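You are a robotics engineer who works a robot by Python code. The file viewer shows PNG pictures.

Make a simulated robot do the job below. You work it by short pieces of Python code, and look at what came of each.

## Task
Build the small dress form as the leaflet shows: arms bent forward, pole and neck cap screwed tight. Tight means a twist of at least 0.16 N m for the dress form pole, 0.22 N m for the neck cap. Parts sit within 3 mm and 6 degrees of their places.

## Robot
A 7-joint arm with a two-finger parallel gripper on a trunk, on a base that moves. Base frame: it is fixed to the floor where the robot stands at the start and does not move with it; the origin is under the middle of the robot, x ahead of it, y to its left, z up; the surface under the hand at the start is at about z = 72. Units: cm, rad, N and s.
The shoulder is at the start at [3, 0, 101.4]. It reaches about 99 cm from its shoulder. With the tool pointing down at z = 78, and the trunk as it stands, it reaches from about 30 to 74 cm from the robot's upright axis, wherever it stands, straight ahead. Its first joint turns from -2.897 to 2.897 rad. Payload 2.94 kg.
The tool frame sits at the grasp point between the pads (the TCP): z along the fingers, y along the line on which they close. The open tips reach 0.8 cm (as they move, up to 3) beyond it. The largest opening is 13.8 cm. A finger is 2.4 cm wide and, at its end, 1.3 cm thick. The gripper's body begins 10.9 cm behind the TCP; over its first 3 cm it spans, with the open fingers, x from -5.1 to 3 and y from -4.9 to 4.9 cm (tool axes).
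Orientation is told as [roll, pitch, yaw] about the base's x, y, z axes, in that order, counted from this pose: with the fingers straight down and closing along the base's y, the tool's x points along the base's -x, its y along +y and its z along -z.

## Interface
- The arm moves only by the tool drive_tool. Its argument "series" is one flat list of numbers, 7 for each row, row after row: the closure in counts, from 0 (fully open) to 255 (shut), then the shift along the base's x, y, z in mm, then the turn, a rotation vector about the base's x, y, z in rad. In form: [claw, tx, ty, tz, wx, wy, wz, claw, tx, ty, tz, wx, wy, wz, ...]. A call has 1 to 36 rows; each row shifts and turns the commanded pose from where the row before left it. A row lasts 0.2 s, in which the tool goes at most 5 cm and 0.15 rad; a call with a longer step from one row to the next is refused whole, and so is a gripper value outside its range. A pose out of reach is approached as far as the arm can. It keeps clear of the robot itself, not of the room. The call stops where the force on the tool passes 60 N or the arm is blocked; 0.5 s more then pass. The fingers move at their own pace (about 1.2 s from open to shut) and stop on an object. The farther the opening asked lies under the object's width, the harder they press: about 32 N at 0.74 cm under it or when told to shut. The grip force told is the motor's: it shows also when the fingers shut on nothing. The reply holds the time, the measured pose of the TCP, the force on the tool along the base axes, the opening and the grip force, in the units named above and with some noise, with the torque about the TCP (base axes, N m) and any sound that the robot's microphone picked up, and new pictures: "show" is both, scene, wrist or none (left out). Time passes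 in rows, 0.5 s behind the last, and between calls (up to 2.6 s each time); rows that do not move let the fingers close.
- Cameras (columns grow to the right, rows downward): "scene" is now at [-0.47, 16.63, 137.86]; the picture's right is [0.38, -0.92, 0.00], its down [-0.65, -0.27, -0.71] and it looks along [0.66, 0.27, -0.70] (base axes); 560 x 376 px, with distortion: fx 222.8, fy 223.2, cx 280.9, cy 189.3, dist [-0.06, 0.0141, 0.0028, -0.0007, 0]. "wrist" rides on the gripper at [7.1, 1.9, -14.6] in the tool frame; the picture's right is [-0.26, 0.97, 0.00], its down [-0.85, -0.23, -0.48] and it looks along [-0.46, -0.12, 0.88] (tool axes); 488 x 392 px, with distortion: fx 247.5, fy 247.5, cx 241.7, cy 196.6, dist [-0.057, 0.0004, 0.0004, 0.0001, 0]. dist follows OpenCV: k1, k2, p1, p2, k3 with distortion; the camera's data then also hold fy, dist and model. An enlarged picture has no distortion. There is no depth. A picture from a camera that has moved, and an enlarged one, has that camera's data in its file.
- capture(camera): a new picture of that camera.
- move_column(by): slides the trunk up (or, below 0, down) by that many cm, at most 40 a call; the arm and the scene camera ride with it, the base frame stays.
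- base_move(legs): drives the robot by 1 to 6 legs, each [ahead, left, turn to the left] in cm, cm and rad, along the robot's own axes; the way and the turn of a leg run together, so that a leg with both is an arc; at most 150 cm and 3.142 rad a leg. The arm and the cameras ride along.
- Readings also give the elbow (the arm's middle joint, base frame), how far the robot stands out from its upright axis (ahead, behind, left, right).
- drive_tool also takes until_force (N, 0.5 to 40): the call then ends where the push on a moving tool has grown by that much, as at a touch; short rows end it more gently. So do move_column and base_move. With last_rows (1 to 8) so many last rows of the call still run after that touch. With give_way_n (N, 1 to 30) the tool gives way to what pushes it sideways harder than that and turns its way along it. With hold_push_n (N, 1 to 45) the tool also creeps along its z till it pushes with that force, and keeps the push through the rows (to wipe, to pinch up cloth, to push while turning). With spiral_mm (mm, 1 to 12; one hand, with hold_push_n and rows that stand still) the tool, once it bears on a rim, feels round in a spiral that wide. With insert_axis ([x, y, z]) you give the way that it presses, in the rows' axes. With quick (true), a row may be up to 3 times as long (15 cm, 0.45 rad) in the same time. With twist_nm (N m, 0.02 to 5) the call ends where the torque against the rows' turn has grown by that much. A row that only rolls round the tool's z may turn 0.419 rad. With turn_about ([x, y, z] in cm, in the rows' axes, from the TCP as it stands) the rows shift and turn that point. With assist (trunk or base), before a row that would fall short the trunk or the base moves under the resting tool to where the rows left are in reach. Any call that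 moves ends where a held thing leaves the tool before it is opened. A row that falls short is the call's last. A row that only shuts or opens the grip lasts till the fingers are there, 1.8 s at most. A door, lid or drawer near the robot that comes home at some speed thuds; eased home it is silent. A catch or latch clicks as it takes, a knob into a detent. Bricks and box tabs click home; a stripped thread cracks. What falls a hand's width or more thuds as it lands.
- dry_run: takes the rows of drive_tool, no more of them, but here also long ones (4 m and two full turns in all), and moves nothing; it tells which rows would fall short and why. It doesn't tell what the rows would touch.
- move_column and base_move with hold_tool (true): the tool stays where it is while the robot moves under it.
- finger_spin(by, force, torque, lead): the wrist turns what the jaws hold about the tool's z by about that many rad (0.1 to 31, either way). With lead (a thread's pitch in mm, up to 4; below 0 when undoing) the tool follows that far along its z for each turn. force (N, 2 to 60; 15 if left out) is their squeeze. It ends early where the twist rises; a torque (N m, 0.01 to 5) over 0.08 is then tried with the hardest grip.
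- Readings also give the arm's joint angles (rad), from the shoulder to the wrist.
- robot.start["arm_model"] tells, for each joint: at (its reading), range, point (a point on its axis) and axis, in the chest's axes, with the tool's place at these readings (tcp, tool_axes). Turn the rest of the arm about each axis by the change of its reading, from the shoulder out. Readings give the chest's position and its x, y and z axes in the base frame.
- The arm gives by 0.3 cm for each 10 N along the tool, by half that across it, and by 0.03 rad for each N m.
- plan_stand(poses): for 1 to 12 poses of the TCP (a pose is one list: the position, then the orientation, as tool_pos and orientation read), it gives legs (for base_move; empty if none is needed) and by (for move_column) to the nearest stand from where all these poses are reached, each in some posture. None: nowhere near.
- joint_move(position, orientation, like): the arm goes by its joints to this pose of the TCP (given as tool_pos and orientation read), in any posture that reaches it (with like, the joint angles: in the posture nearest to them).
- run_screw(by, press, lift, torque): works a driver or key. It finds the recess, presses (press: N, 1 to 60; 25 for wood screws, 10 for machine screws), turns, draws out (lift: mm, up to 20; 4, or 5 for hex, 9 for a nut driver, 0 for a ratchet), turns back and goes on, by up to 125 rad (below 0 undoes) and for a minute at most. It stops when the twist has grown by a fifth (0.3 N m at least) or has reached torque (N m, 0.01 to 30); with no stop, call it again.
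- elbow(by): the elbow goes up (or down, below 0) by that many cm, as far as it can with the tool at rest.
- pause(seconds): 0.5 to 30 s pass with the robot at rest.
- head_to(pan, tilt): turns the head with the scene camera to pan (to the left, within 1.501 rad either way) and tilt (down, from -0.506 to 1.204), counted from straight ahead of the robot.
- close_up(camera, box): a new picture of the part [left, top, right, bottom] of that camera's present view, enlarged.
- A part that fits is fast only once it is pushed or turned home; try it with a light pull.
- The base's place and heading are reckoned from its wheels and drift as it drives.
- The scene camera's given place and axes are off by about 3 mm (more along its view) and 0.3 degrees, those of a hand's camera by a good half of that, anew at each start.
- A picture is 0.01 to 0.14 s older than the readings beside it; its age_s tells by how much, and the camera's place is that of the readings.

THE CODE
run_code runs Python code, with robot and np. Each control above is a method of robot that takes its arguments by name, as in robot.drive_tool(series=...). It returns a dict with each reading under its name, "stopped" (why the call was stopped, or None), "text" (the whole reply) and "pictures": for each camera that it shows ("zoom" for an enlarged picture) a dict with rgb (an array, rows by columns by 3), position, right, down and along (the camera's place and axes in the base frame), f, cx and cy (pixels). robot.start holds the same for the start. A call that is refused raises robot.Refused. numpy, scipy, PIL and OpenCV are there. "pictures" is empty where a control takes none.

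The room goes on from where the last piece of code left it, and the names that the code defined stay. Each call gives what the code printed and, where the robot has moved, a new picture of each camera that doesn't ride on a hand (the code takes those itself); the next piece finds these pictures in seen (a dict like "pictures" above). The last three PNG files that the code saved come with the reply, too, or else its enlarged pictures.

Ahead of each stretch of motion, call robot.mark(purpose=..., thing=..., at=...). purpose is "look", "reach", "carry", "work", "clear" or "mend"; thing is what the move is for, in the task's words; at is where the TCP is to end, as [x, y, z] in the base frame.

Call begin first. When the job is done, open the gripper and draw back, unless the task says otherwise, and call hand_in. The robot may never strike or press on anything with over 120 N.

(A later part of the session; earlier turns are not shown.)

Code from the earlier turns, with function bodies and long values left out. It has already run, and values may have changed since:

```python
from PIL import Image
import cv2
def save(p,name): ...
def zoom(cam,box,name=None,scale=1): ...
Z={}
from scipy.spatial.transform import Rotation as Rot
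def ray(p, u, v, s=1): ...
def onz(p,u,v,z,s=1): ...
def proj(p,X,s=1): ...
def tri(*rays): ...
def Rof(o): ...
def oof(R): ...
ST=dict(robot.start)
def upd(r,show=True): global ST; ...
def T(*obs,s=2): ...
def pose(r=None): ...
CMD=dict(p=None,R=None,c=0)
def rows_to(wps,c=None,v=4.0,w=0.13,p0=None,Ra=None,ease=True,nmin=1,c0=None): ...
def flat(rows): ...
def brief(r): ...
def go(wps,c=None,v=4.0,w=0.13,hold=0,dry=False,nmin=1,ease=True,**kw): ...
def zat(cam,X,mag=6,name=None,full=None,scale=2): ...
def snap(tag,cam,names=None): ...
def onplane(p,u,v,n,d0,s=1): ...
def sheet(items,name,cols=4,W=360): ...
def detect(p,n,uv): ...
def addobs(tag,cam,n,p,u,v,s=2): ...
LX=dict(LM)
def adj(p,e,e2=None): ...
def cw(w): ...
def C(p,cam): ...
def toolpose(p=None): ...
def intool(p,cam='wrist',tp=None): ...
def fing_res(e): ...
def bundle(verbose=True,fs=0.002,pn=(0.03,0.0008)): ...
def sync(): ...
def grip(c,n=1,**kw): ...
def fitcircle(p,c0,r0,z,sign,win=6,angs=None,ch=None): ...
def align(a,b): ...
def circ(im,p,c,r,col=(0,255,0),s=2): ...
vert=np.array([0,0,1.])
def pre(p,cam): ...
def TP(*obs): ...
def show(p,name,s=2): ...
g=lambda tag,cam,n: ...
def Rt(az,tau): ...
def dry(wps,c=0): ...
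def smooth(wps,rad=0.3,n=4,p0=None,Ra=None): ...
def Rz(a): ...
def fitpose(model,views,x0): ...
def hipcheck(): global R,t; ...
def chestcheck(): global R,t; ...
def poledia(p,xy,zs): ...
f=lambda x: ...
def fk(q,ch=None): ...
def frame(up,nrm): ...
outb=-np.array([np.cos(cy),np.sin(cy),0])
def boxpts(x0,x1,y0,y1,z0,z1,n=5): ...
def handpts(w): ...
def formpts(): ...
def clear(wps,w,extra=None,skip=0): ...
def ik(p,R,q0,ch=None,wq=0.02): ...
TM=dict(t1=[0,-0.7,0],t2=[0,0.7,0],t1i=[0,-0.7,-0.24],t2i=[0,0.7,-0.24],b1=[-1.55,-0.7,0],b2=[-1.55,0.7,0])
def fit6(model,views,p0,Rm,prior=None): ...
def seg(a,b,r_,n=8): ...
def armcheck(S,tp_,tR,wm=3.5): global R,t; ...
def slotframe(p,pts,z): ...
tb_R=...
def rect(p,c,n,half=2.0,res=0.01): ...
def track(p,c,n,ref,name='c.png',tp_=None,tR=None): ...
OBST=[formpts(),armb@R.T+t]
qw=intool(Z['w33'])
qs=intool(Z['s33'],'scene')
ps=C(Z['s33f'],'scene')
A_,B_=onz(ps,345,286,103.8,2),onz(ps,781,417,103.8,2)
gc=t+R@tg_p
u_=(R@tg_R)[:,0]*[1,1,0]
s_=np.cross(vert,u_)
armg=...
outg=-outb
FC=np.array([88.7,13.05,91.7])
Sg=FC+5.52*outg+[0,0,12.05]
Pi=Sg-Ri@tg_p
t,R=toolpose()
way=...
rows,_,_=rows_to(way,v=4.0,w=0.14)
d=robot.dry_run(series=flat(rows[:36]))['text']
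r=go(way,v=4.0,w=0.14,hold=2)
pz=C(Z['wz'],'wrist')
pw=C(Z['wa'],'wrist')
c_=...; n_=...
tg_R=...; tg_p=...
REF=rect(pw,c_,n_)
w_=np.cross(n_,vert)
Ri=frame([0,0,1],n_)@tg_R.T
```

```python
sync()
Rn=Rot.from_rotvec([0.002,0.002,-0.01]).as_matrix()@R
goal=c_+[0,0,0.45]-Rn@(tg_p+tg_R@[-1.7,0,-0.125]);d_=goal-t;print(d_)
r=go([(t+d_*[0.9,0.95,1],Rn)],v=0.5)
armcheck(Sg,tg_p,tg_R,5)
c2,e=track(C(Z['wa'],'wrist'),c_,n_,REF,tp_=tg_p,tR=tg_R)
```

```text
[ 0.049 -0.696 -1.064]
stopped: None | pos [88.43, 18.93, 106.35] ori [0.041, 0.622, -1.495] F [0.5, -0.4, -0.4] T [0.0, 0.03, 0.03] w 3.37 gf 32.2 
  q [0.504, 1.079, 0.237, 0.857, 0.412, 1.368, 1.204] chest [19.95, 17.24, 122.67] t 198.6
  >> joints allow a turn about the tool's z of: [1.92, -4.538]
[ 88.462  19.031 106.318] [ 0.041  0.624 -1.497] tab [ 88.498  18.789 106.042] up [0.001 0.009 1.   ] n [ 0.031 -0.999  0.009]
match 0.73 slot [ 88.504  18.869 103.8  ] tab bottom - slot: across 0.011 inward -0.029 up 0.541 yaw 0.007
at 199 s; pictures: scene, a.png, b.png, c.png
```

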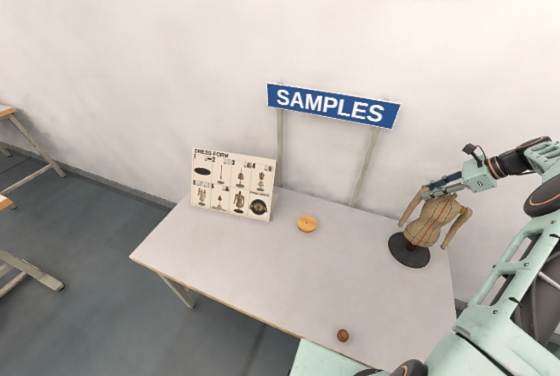

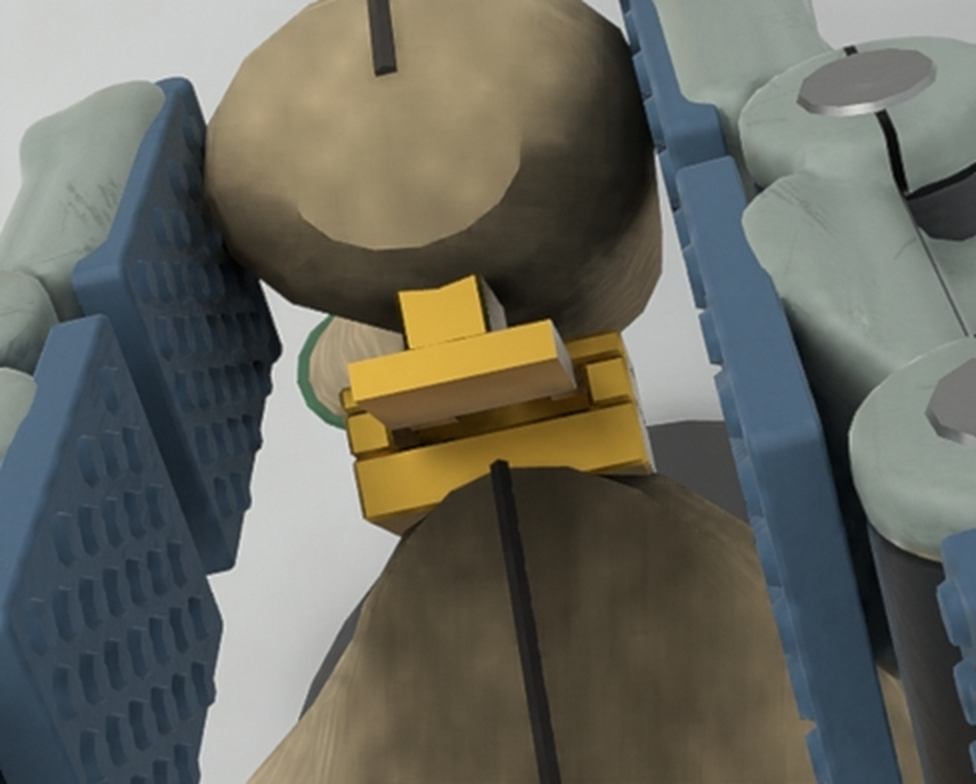

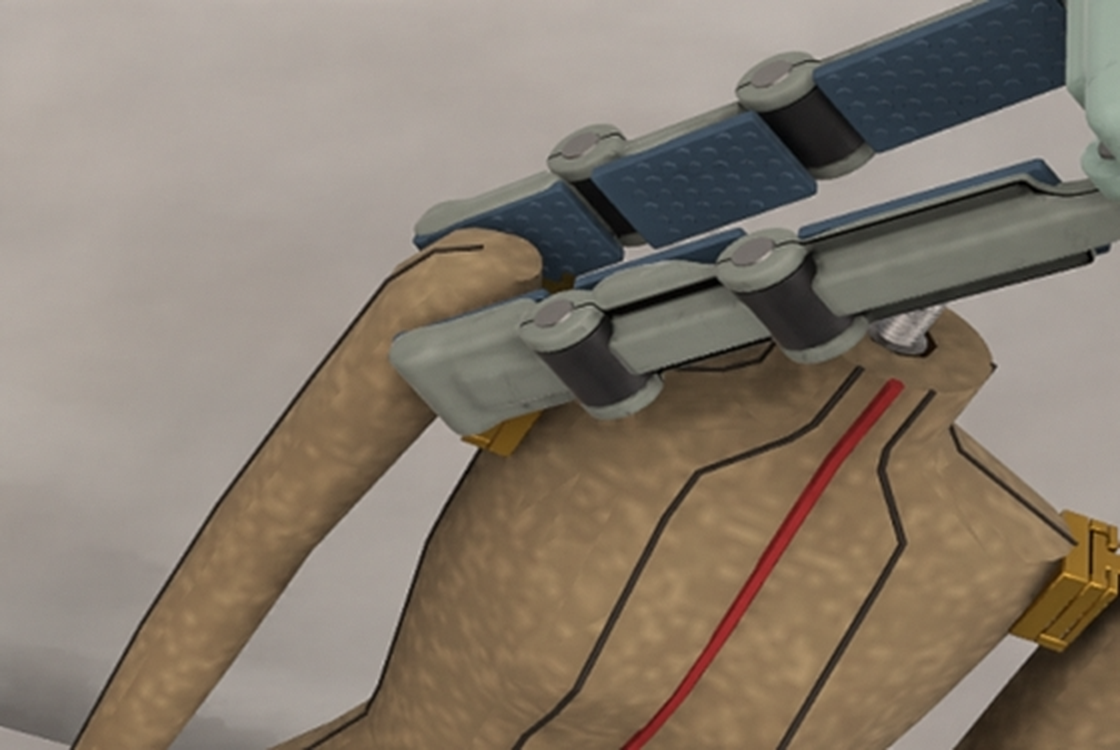

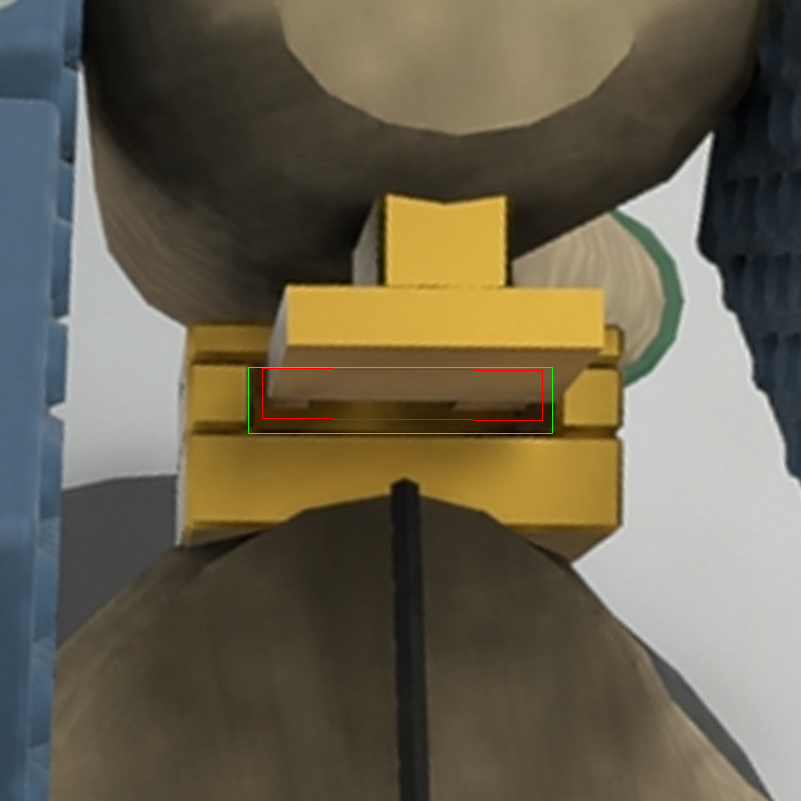

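```python
sync()
robot.mark(purpose='work',thing='right arm (green band)',at=list(t+[0,0,-2.3]))
r=go([(t+0.02*n_+0.01*w_+[0,0,-0.3],None),(t+0.02*n_+0.01*w_+[0,0,-2.9],None)],v=0.13,ease=False,until_force=4)
armcheck(Sg,tg_p,tg_R,5)
c2,e=track(C(Z['wa'],'wrist'),c_,n_,REF,tp_=tg_p,tR=tg_R)
```

```text
stopped: stopped in row 21: the force on the tool changed by as much as was asked; the commanded pose now lies on the row's line, as far along as the tool got | pos [88.55, 18.85, 104.08] ori [0.041, 0.622, -1.495] F [0.3, -0.1, 0.8] T [0.0, 0.02, 0.01] w 3.37 gf 31.7 
  q [0.503, 1.107, 0.236, 0.862, 0.412, 1.339, 1.185] chest [19.95, 17.24, 122.67] t 203.3
  >> joints allow a turn about the tool's z of: [1.92, -4.538]
  >> stopped in row 21: the force on the tool changed by as much as was asked; the commanded pose now lies on the row's line, as far along as the tool got
[ 88.511  19.098 104.056] [ 0.042  0.623 -1.498] tab [ 88.547  18.856 103.78 ] up [0.001 0.01  1.   ] n [ 0.029 -1.     0.01 ]
match 0.79 slot [ 88.553  18.94  103.8  ] tab bottom - slot: across 0.010 inward -0.025 up -1.722 yaw 0.006
at 203 s; pictures: scene, a.png, b.png, c.png
```

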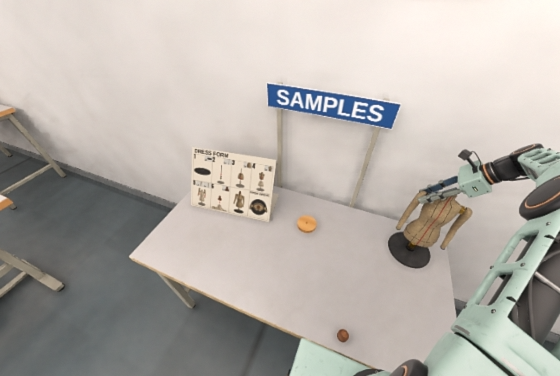

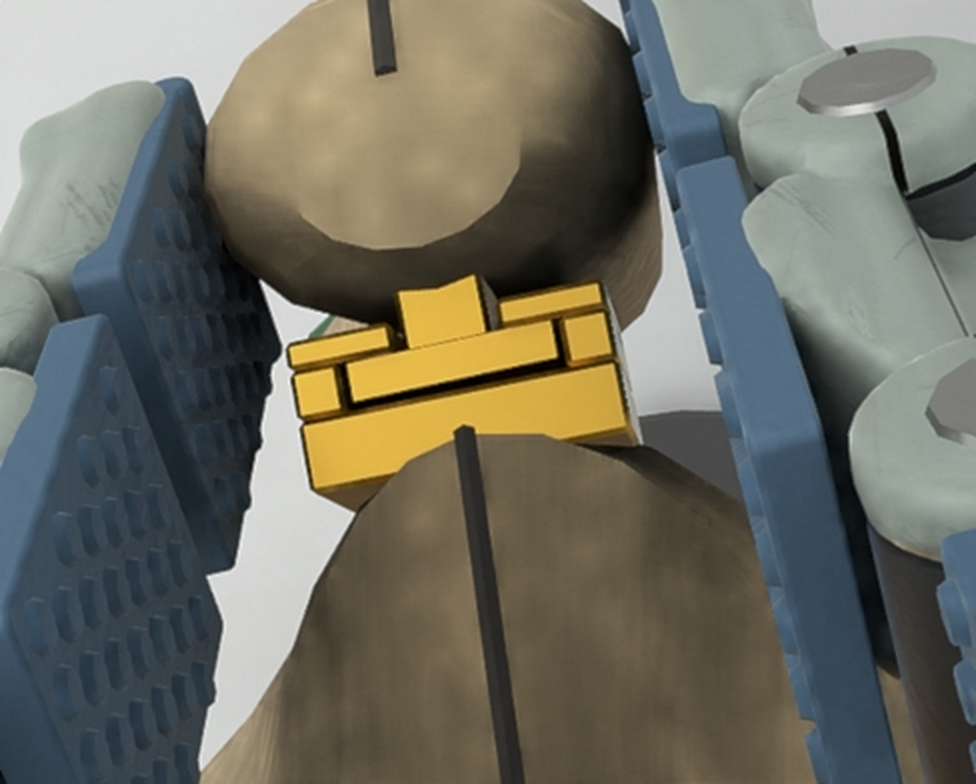

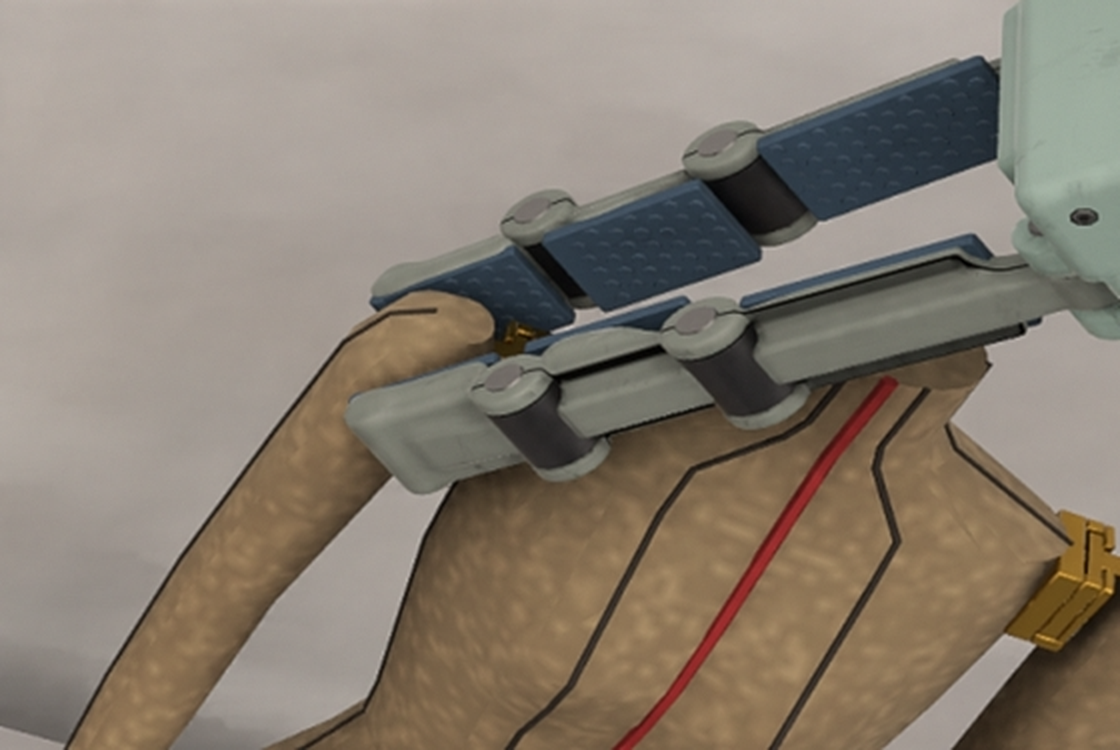

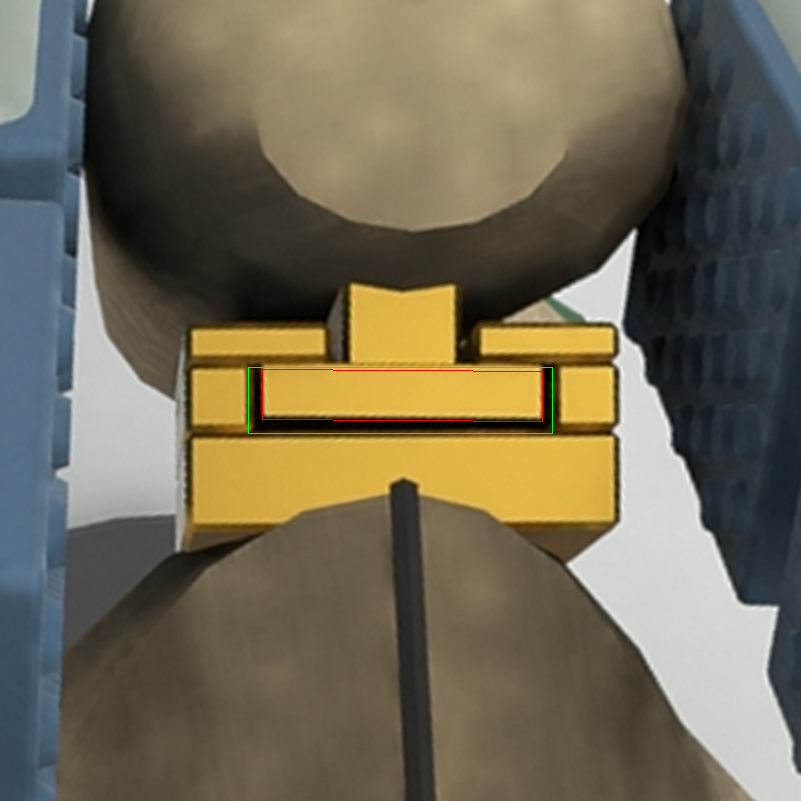

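```python
OBST.append(armg@R.T+t)
Z['s34']=zat('scene',LX['cap'],10,'a.png')
sync();upg=(t+[0,0,6]+2.0*outg,None)
Gk=np.array([41.8,25.25,75.3])
for yw in (-1.2,1.6):
    Rk=Rof([0,0,yw])
    w2=smooth([([70,23,107],Rof([0,0.2,(yw-1.5*2)/3])),(Gk+[0,0,14],Rk),(Gk+[0,0,6],Rk)],0.4,3,p0=upg[0],Ra=CMD['R'])
    clear([upg]+w2,5.5)
    dry([upg]+w2+[(Gk,Rk)])
    dry([upg]+w2+[(Gk,Rk),(Gk+[0,0,10],Rk),([75,16,113],Rof([0,0,0.8])),([88.7,13.1,114],Rof([0,0,1.4])),([88.7,13.1,111],Rof([0,0,1.4]))])
```

```text
form [ 1.7  2.6  3.7  3.5  2.9  2.9  3.8  5.2  6.6  8.2  9.9 11.6 13.3 15.1 16.6 18.  19.4 20.8 22.1 23.4 24.7 26.  27.3 28.6 30.  31.4 32.8 34.2 35.6 36.5 36.8
 36.3 36. ] min 1.66 table min 6.75
would fall short: row 7, 8, 9, 10, 11 (row 7: joint 4 at its end (1 is at the shoulder); short by 2.7 cm and 0.017 rad; another posture of the arm reaches the last pose; with assist the robot looks for a place from which the rows are in reach)
would fall short: row 7, 8, 9, 10, 11, 12, 13 (row 7: joint 4 at its end (1 is at the shoulder); short by 2.7 cm and 0.017 rad; another posture of the arm reaches the last pose; with assist the robot looks for a place from which the rows are in reach)
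form [ 1.7  3.7  3.4  3.4  4.3  6.1  8.  10.1 12.4 13.7 14.9 16.1 17.2 18.4 19.7 21.1 22.6 24.3 26.2 28.2 30.3 32.7 34.3 36.  36.6 36.1] min 1.66 table min 6.75
would fall short: row 7, 8, 9, 10, 11 (row 7: joint 4 at its end (1 is at the shoulder); short by 0.4 cm and 0.017 rad; another posture of the arm reaches the last pose; with assist the robot looks for a place from which the rows are in reach)
would fall short: row 7, 8, 9, 10, 11, 12, 13 (row 7: joint 4 at its end (1 is at the shoulder); short by 0.4 cm and 0.017 rad; another posture of the arm reaches the last pose; with assist the robot looks for a place from which the rows are in reach)
at 203 s; pictures: scene, a.png
```

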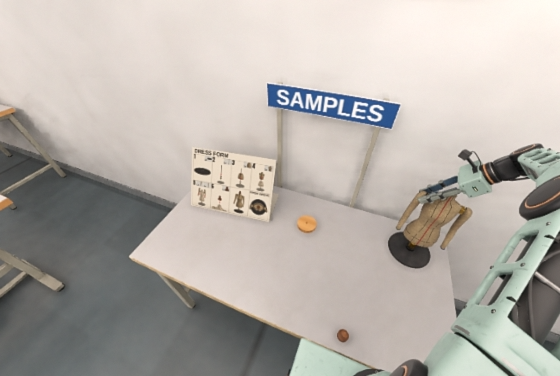

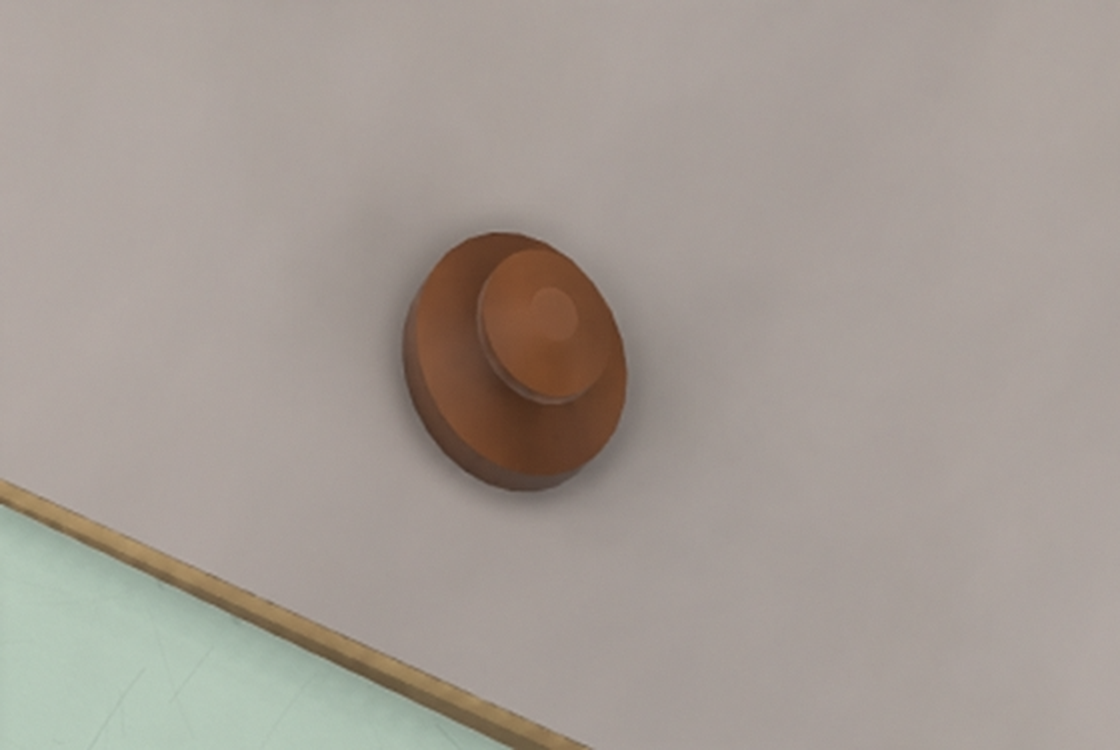

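```python
q=np.array(ST['joint angles']);q[3]=2.566;x=fk(q);print('min wrist distance',np.linalg.norm(x[2][5]-x[2][1]))
Sh=x[2][1];rad_=(Gk-Sh)*[1,1,0];rad_/=np.linalg.norm(rad_);tan_=np.cross(vert,rad_)
def lean(a,yw): return Rot.from_rotvec(a*tan_).as_matrix()@Rof([0,0,yw])
for yw in (-1.2,-0.6,0.37):
    w2=smooth([([68,23,105],Rof([0,0.2,-1.4])),(Gk+8*rad_+[0,0,10],lean(0.15,yw)),(Gk+1.5*rad_+[0,0,5],lean(0.15,yw))],0.4,3,p0=upg[0],Ra=CMD['R'])
    print(yw,[np.linalg.norm(p-27.2*R_[:,2]-Sh).round(1) for p,R_ in w2+[(Gk,lean(0,yw))]])
    dry([upg]+w2+[(Gk,lean(0,yw))])
    dry([upg]+w2+[(Gk,lean(0,yw)),(Gk+8*rad_+[0,0,4],None),([75,16,113],Rof([0,0,0.8])),([88.7,13.1,114],Rof([0,0,1.4])),([88.7,13.1,111],Rof([0,0,1.4]))])
```

```text
min wrist distance 26.724825314385743
-1.2 [np.float64(55.1), np.float64(49.7), np.float64(44.6), np.float64(40.1), np.float64(37.4), np.float64(34.9), np.float64(33.4), np.float64(32.3), np.float64(30.2), np.float64(28.6)]
every row is in reach
every row is in reach
-0.6 [np.float64(55.1), np.float64(49.8), np.float64(44.9), np.float64(40.6), np.float64(37.9), np.float64(35.2), np.float64(33.5), np.float64(32.3), np.float64(30.2), np.float64(28.6)]
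every row is in reach
every row is in reach
0.37 [np.float64(55.1), np.float64(50.0), np.float64(45.4), np.float64(41.4), np.float64(38.7), np.float64(35.7), np.float64(33.6), np.float64(32.3), np.float64(30.2), np.float64(28.6)]
every row is in reach
every row is in reach
at 203 s; pictures: scene
```

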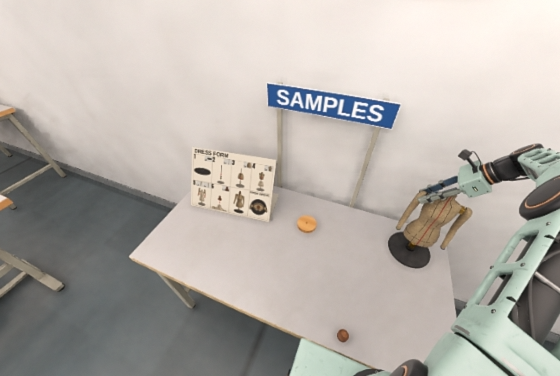

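```python
yw=-0.4
w2=smooth([([68,23,105],Rof([0,0.2,-1.2])),(Gk+8*rad_+[0,0,10],lean(0.12,yw)),(Gk+0.8*rad_+[0,0,4],lean(0.08,yw))],0.4,3,p0=upg[0],Ra=CMD['R'])
rows,_,_=rows_to([upg]+w2+[(Gk,lean(0,yw))],v=4.8,w=0.145);d=robot.dry_run(series=flat(rows[:36]))['text'];print(len(rows),d)
if 'every row' in d:
    robot.mark(purpose='clear',thing='right arm (green band)',at=list(upg[0]))
    r=grip(cw(6.0))
    r=go([upg],v=2.5,ease=False)
    Z['w35']=zat('wrist',c_,3.5,'c.png')
    robot.mark(purpose='reach',thing='neck cap',at=list(Gk))
    r=go(w2,v=4.8,w=0.145)
    t,R=toolpose();print(t,oof(R))
    Z['w36']=zat('wrist',[41.8,25.25,74],2.5,'a.png')
    Z['s36']=zat('scene',FC+[0,0,4],3.5,'b.png')
```

```text
16 every row is in reach
stopped: None | pos [88.55, 18.86, 104.07] ori [0.041, 0.622, -1.495] F [-0.2, 0.3, -0.1] T [-0.03, 0.0, 0.0] w 5.99 gf 0.1 
  q [0.503, 1.107, 0.236, 0.862, 0.412, 1.339, 1.185] chest [19.95, 17.25, 122.67] t 204.1
  >> mean force: [-0.06, 0.0, 0.05]
  >> joints allow a turn about the tool's z of: [1.92, -4.538]
stopped: None | pos [88.31, 20.79, 110.17] ori [0.042, 0.622, -1.497] F [0.5, -0.1, -0.8] T [0.05, 0.01, -0.03] w 5.99 gf 0.1 
  q [0.478, 1.016, 0.236, 0.866, 0.421, 1.396, 1.255] chest [19.96, 17.24, 122.67] t 205.2
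  >> joints allow a turn about the tool's z of: [1.92, -4.712]
stopped: None | pos [42.7, 25.31, 79.21] ori [-0.057, 0.059, -0.404] F [-0.3, -0.5, 0.0] T [0.01, 0.01, -0.01] w 5.99 gf 0.1 
  q [-0.243, 0.963, -0.058, 2.508, -0.206, -0.253, 0.991] chest [19.95, 17.24, 122.62] t 208.4
  >> joints allow a turn about the tool's z of: [4.189, -5.585]
[42.841 25.447 79.301] [-0.056  0.06  -0.405]
at 208 s; pictures: scene, c.png, a.png, b.png
```

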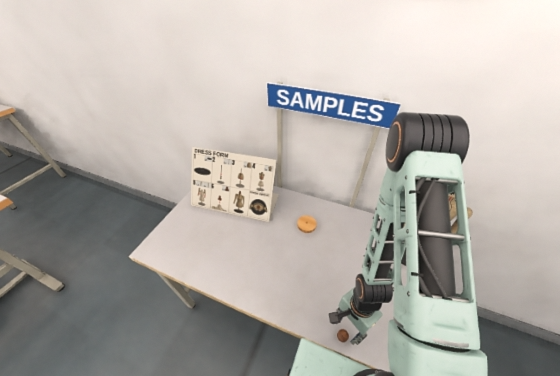

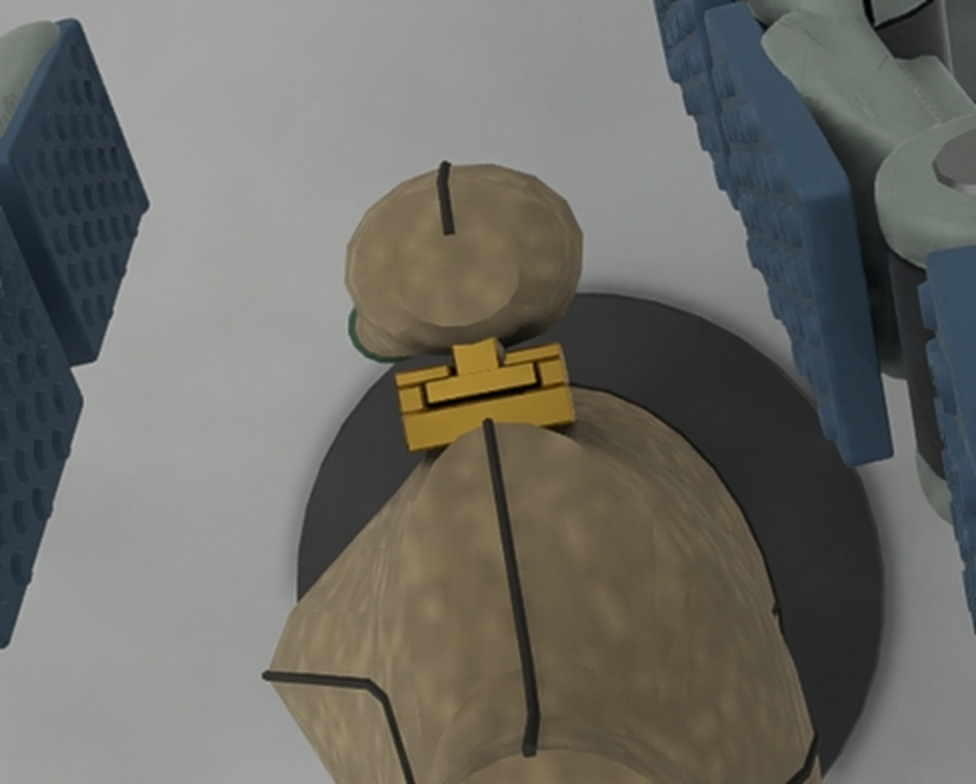

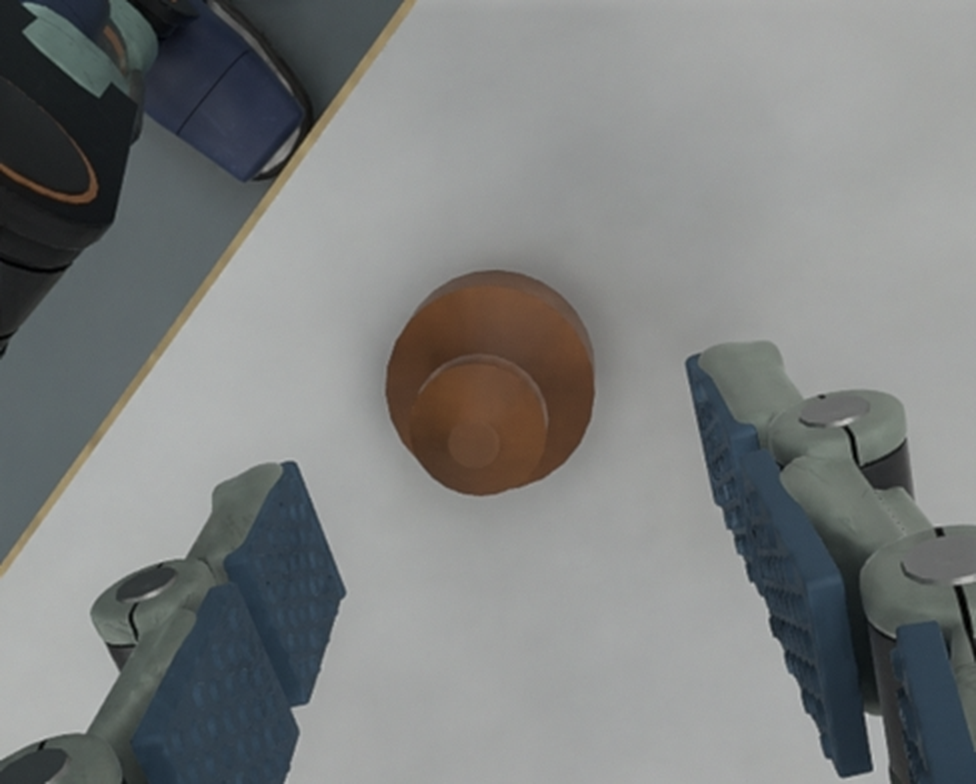

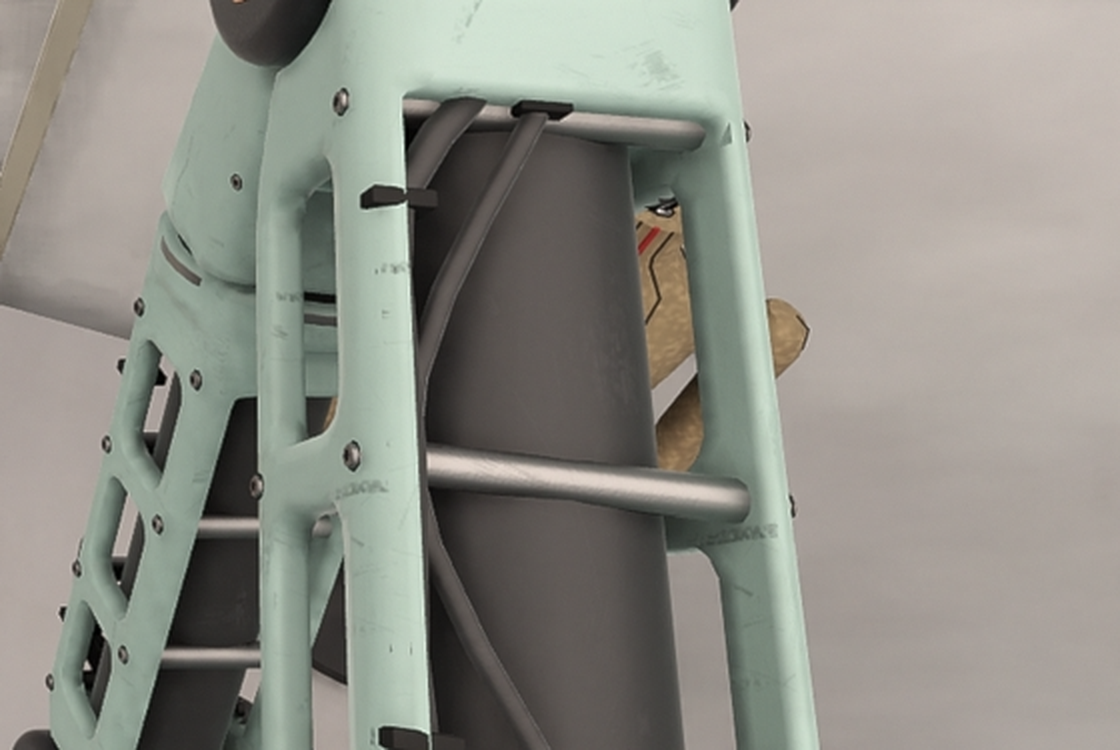

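```python
pw=C(Z['w36'],'wrist')
print(tri(ray(pw,473,443,2),ray(C(Z['s34'],'scene'),553,314,2),ray(pre(Z['s_cap'],'scene'),565,275,2)))
print(onz(pw,473,443,76.3,2),onz(pw,490,390,73.45,2),np.linalg.norm(onz(pw,386,390,73.45,2)-onz(pw,595,390,73.45,2)))
# side view of the cap stored earlier
p25=C(Z['w24'],'wrist')
for uv in [(494,600),(498,636),(518,735)]: print(tri(ray(p25,*uv,2),(np.array([41.8,25.25,0]),vert)))
K=(onz(pw,473,443,76.3,2)+onz(pw,490,390,73.45,2))/2
Gk=np.array([K[0],K[1],75.35]);sync()
r=go([(Gk,Rof([0,0,yw]))],c=cw(4.8),v=1.2)
t,R=toolpose();print(t,oof(R),Gk)
Z['w37']=zat('wrist',[41.8,25.25,74],2.5,'a.png')
Z['s37']=zat('scene',[41.8,25.25,74],10,'b.png')
```

```text
(array([41.894, 25.173, 75.915]), [0.027, 0.032, 0.009])
[41.846 25.284 76.3  ] [41.84  25.299 73.45 ] 3.656389806100642
(array([41.801, 25.193, 71.597]), [0.057, 0.057])
(array([41.8  , 25.257, 72.814]), [0.007, 0.007])
(array([41.8  , 25.285, 76.181]), [0.035, 0.035])
stopped: None | pos [41.57, 25.08, 75.44] ori [-0.003, 0.005, -0.396] F [-0.8, -0.6, -0.3] T [-0.02, 0.02, 0.01] w 4.81 gf 0.0 
  q [-0.305, 1.148, -0.091, 2.505, -0.175, -0.511, 1.002] chest [19.95, 17.31, 123.03] t 209.9
  >> joints allow a turn about the tool's z of: [4.189, -4.887]
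[41.678 25.317 75.395] [-0.001  0.005 -0.398] [41.843 25.291 75.35 ]
at 210 s; pictures: scene, a.png, b.png
```

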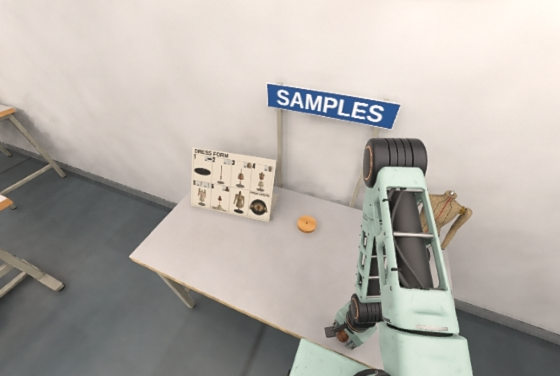

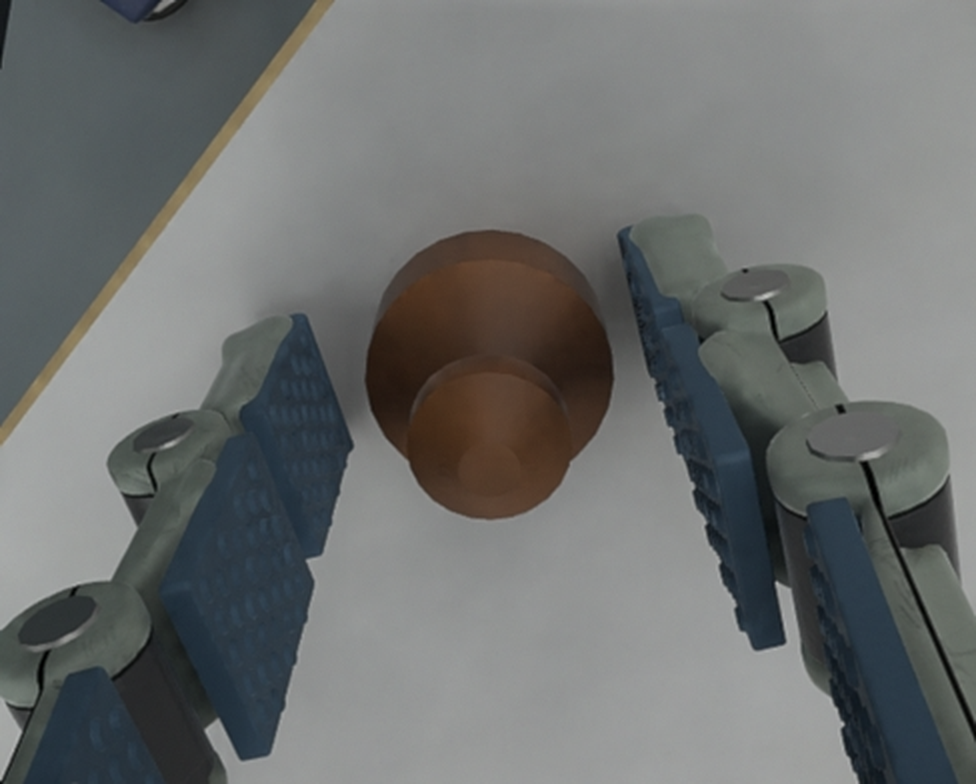

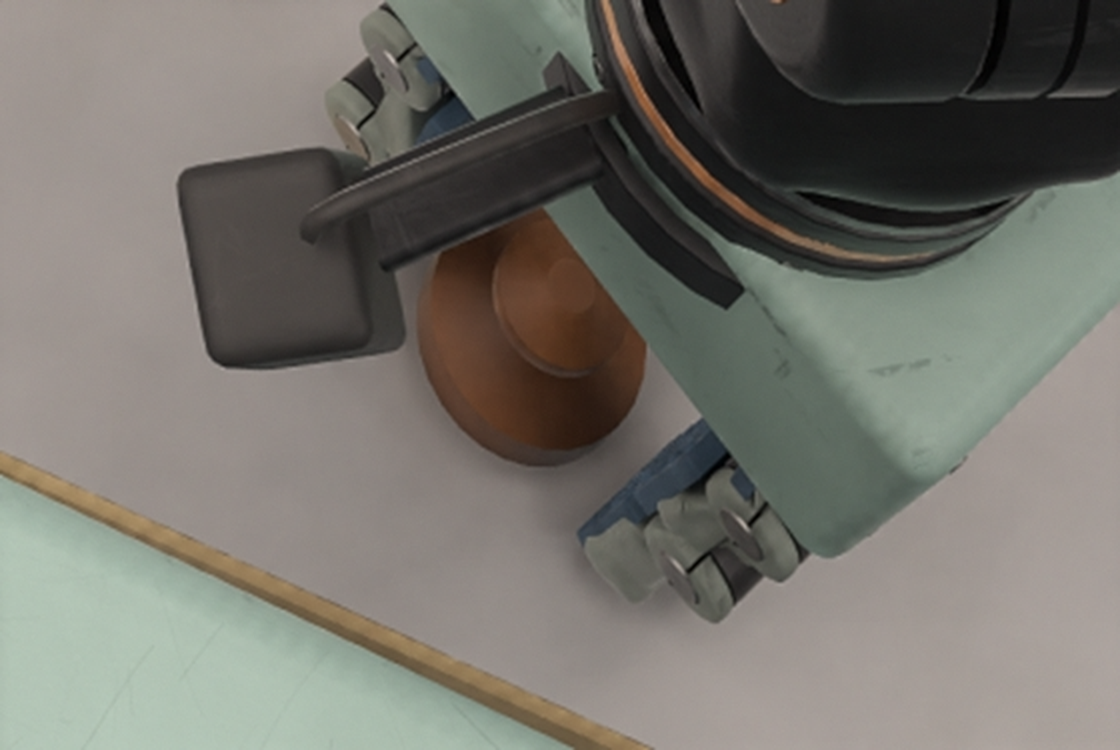

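```python
pw2=C(Z['w37'],'wrist')
a_=tri(ray(pw,473,443,2),ray(pw2,488,470,2));b_=tri(ray(pw,490,390,2),ray(pw2,489.5,371,2));print(a_,b_)
for z in (73.2,73.45,73.7): print(z,R.T@(onz(pw2,489.5,371,z,2)-t),R.T@(onz(pw2,488,470,z+2.9,2)-t),np.linalg.norm(onz(pw2,366,371,z,2)-onz(pw2,613,371,z,2)))
q=intool(Z['w37']);print(onplane(q,303,314,[0,1,0],-2.4,2),onplane(q,354,446,[0,1,0],-2.4,2))
print(onz(pw2,490,230,72,2),onz(pw2,490,259,73.45,2))
```

```text
(array([41.848, 25.314, 76.309]), [0.026, 0.026]) (array([41.912, 25.255, 73.053]), [0.055, 0.055])
73.2 [-0.169  0.104  2.194] [-0.255  0.058 -0.706] 3.682801516640428
73.45 [-0.061  0.133  1.945] [-0.123  0.093 -0.955] 3.6271923238088197
73.7 [0.046 0.162 1.695] [ 0.009  0.129 -1.205] 3.571583130977214
[ 1.261 -2.4    2.665] [-1.13  -2.4    2.815]
[40.456 26.457 72.   ] [40.432 26.476 73.45 ]
at 210 s; pictures: none, as the robot has not moved
```

```python
r=grip(cw(2.4),2)
t,R=toolpose();print(t,oof(R));kz=t[2]-72.0;kax=R.T@vert
Z['w38']=zat('wrist',t+2*R[:,2],3.5,'c.png')
sync()
Rk=Rof([0,0,1.45]);Pk=np.array([88.7,13.12,109.0+kz+1.3])
way=smooth([(t+0.8*rad_+[0,0,1.5],None),(t+12*rad_+[0,0,8],Rof([0,0,-0.1])),([76,16,116],Rof([0,0,1.1])),(Pk,Rk)],0.4,3)
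clear(way,3.6)
rows,_,_=rows_to(way,v=4.5,w=0.14);d=robot.dry_run(series=flat(rows[:36]))['text'];print(len(rows),d)
if 'every row' in d and 3.2<r['grip_width']<3.9:
    robot.mark(purpose='carry',thing='neck cap',at=list(Pk))
    r=go(way,v=4.5,w=0.14,hold=2)
    t,R=toolpose();print(t,oof(R))
    Z['w39']=zat('wrist',t+3*R[:,2],3,'a.png')
    Z['s39']=zat('scene',[88.7,13.1,109.5],9,'b.png')
```

```text
stopped: None | pos [41.56, 25.08, 75.43] ori [-0.003, 0.005, -0.396] F [0.0, -0.2, -0.4] T [-0.02, 0.01, 0.0] w 3.69 gf 31.7 
  q [-0.305, 1.148, -0.091, 2.505, -0.175, -0.511, 1.002] chest [19.95, 17.31, 123.03] t 210.8
  >> mean force: [-0.1, -0.17, -0.07]
  >> joints allow a turn about the tool's z of: [4.189, -4.887]
[41.676 25.317 75.385] [-0.001  0.005 -0.398]
form [35.6 34.5 33.5 32.5 31.5 30.4 29.  27.5 26.  24.5 23.2 22.  21.  20.2 19.3 18.4 17.7 17.2 16.5 15.3 14.2 13.4 12.5 11.7 10.8  9.8  8.6  7.7  6.4  5.4  3.8
  2.7  2.3  2.3] min 2.28 table min 2.17
17 every row is in reach
stopped: None | pos [88.68, 13.18, 113.77] ori [0.005, -0.001, 1.446] F [-0.2, -0.3, -0.7] T [0.0, -0.01, -0.03] w 3.69 gf 31.7 
  q [0.508, 1.011, 0.719, 0.757, -0.592, 1.522, -1.3] chest [20.06, 17.2, 122.95] t 214.8
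  >> mean force: [0.37, -0.09, -0.02]
  >> joints allow a turn about the tool's z of: [4.538, -1.745]
[ 88.79   13.269 113.644] [0.004 0.001 1.447]
at 215 s; pictures: scene, c.png, a.png, b.png
```

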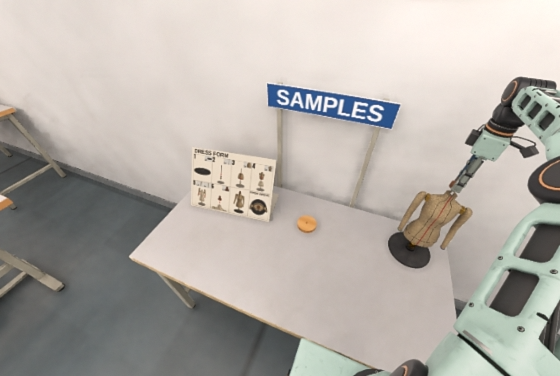

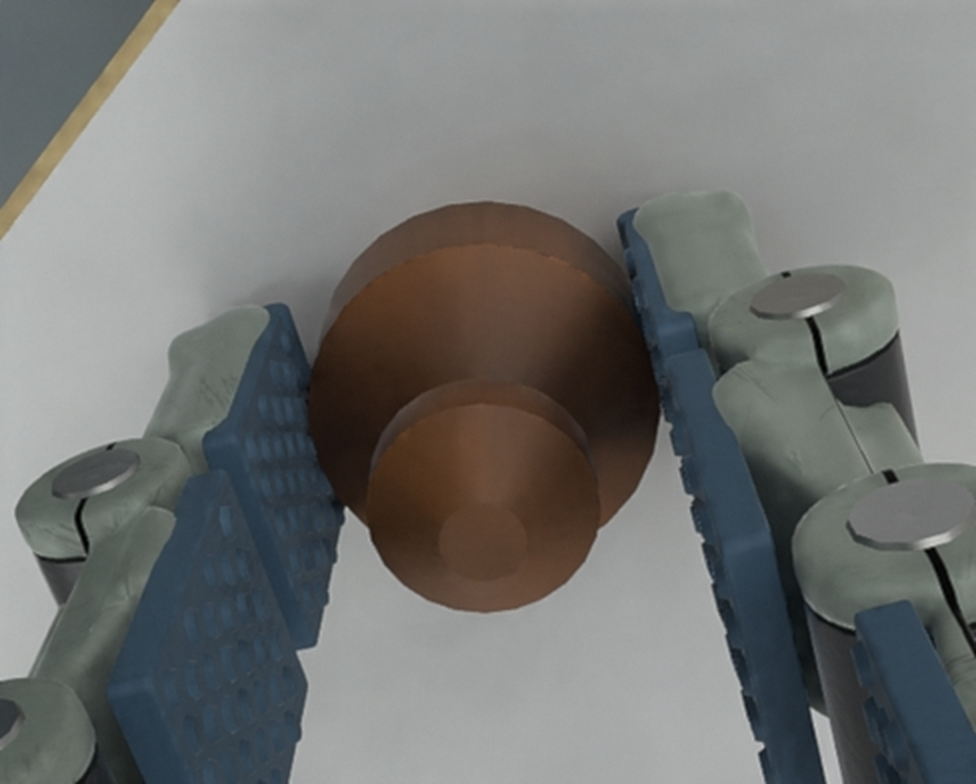

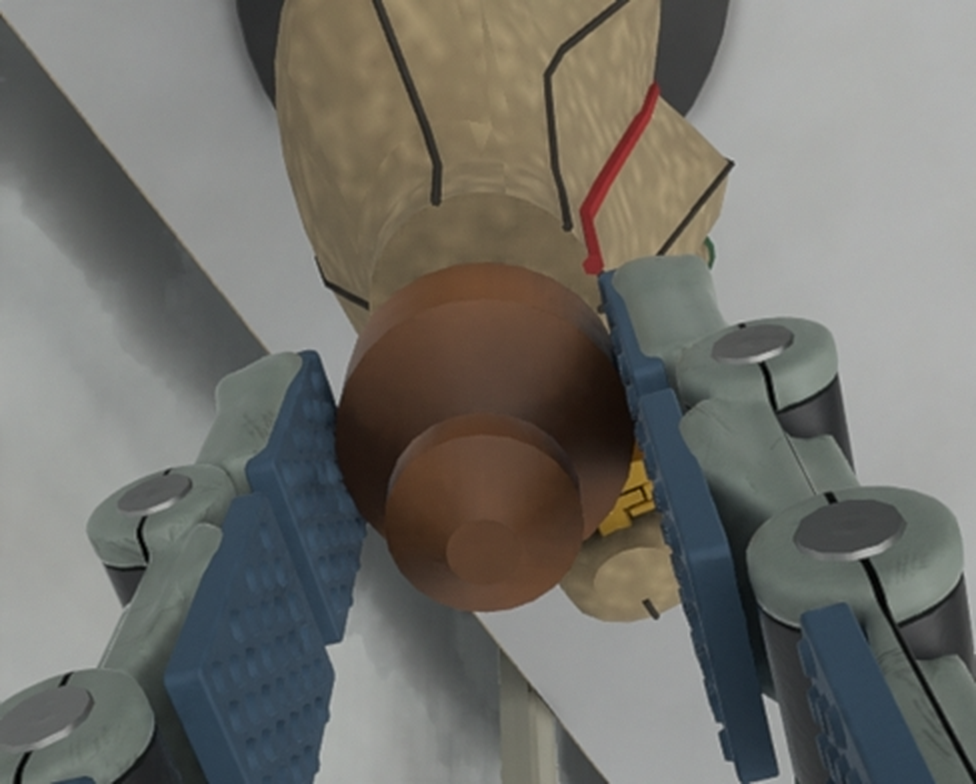

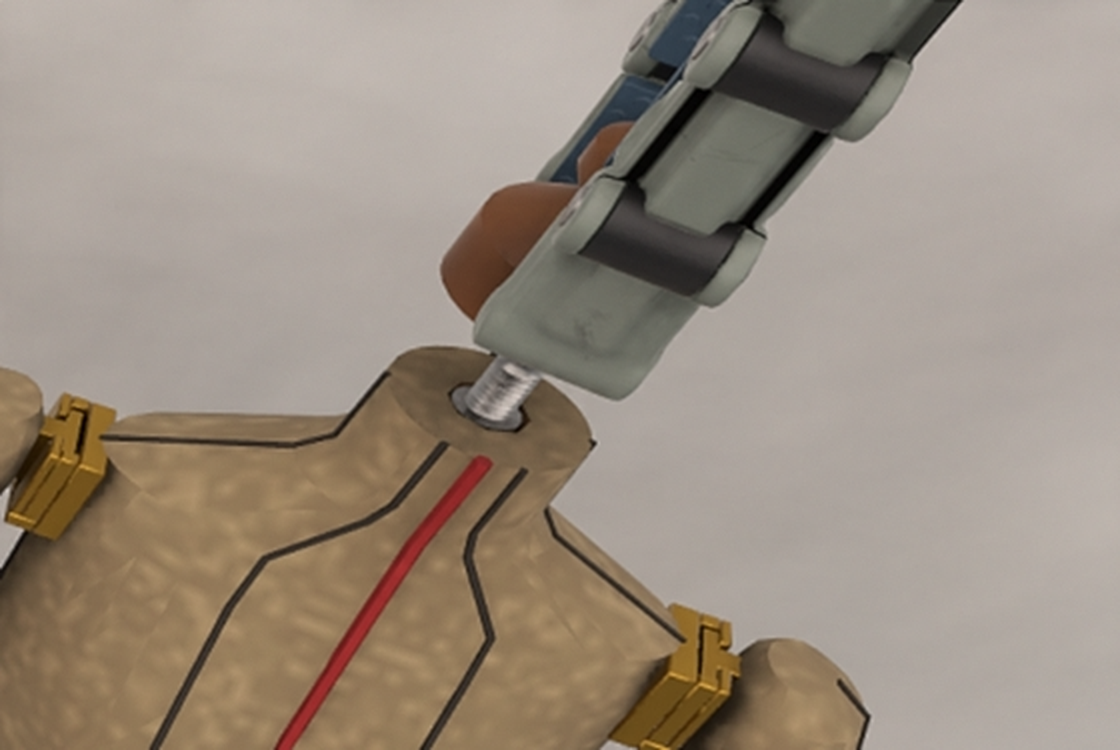

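```python
pw=C(Z['w39'],'wrist');ps=C(Z['s39'],'scene')
for a_,b_ in [((436,203),(595,442)),((567,228),(524,471)),((594,267),(484,460))]: print(tri(ray(pw,*a_,2),ray(ps,*b_,2)))
def neckc(pw,side,red,z):
    S_,R_=onz(pw,*side,z,2),onz(pw,*red,z,2);m=(S_+R_)/2;d=(R_-S_)/2;c=m-np.cross(vert,d);return c,np.linalg.norm(d)*2**.5
for z in (107.5,107.65,107.8): print(z,neckc(pw,(436,203),(594,267),z))
print('scene neck',(onz(ps,595,442,107.65,2)+onz(ps,388,373,107.65,2))/2,'stud',onz(ps,487.5,408,107.6,2))
q=intool(Z['w38']);kr=onplane(q,485,403,[0,0,1],1.95,2);kt=onplane(q,483,541,[0,0,1],-0.95,2);print(kr,kt)
kb=kr+[0,0,kz-1.95];print('cap bottom',t+R@kb)
im=cv2.resize(Z['s39']['rgb'],None,fx=2,fy=2,interpolation=cv2.INTER_CUBIC)
circ(im,ps,t+R@kb,1.8);circ(im,ps,t+R@kr,1.8);Nc=onz(ps,491.5,407.5,107.65,2);circ(im,ps,Nc,1.7);circ(im,ps,Nc,0.6)
Image.fromarray(im).save('a.png')
```

```text
(array([ 88.686,  11.39 , 107.644]), [0.081, 0.081])
(array([ 87.119,  12.453, 107.589]), [0.067, 0.067])
(array([ 86.965,  13.13 , 107.631]), [0.058, 0.058])
107.5 (array([ 88.736,  13.235, 107.5  ]), np.float64(1.736745677770873))
107.65 (array([ 88.716,  13.186, 107.65 ]), np.float64(1.724030160662457))
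107.8 (array([ 88.696,  13.138, 107.8  ]), np.float64(1.7113146435540374))
scene neck [ 88.571  13.102 107.65 ] stud [ 88.584  13.13  107.6  ]
[-0.081  0.043  1.95 ] [-0.119  0.022 -0.95 ]
cap bottom [ 88.744  13.352 110.259]
at 215 s; pictures: a.png
```

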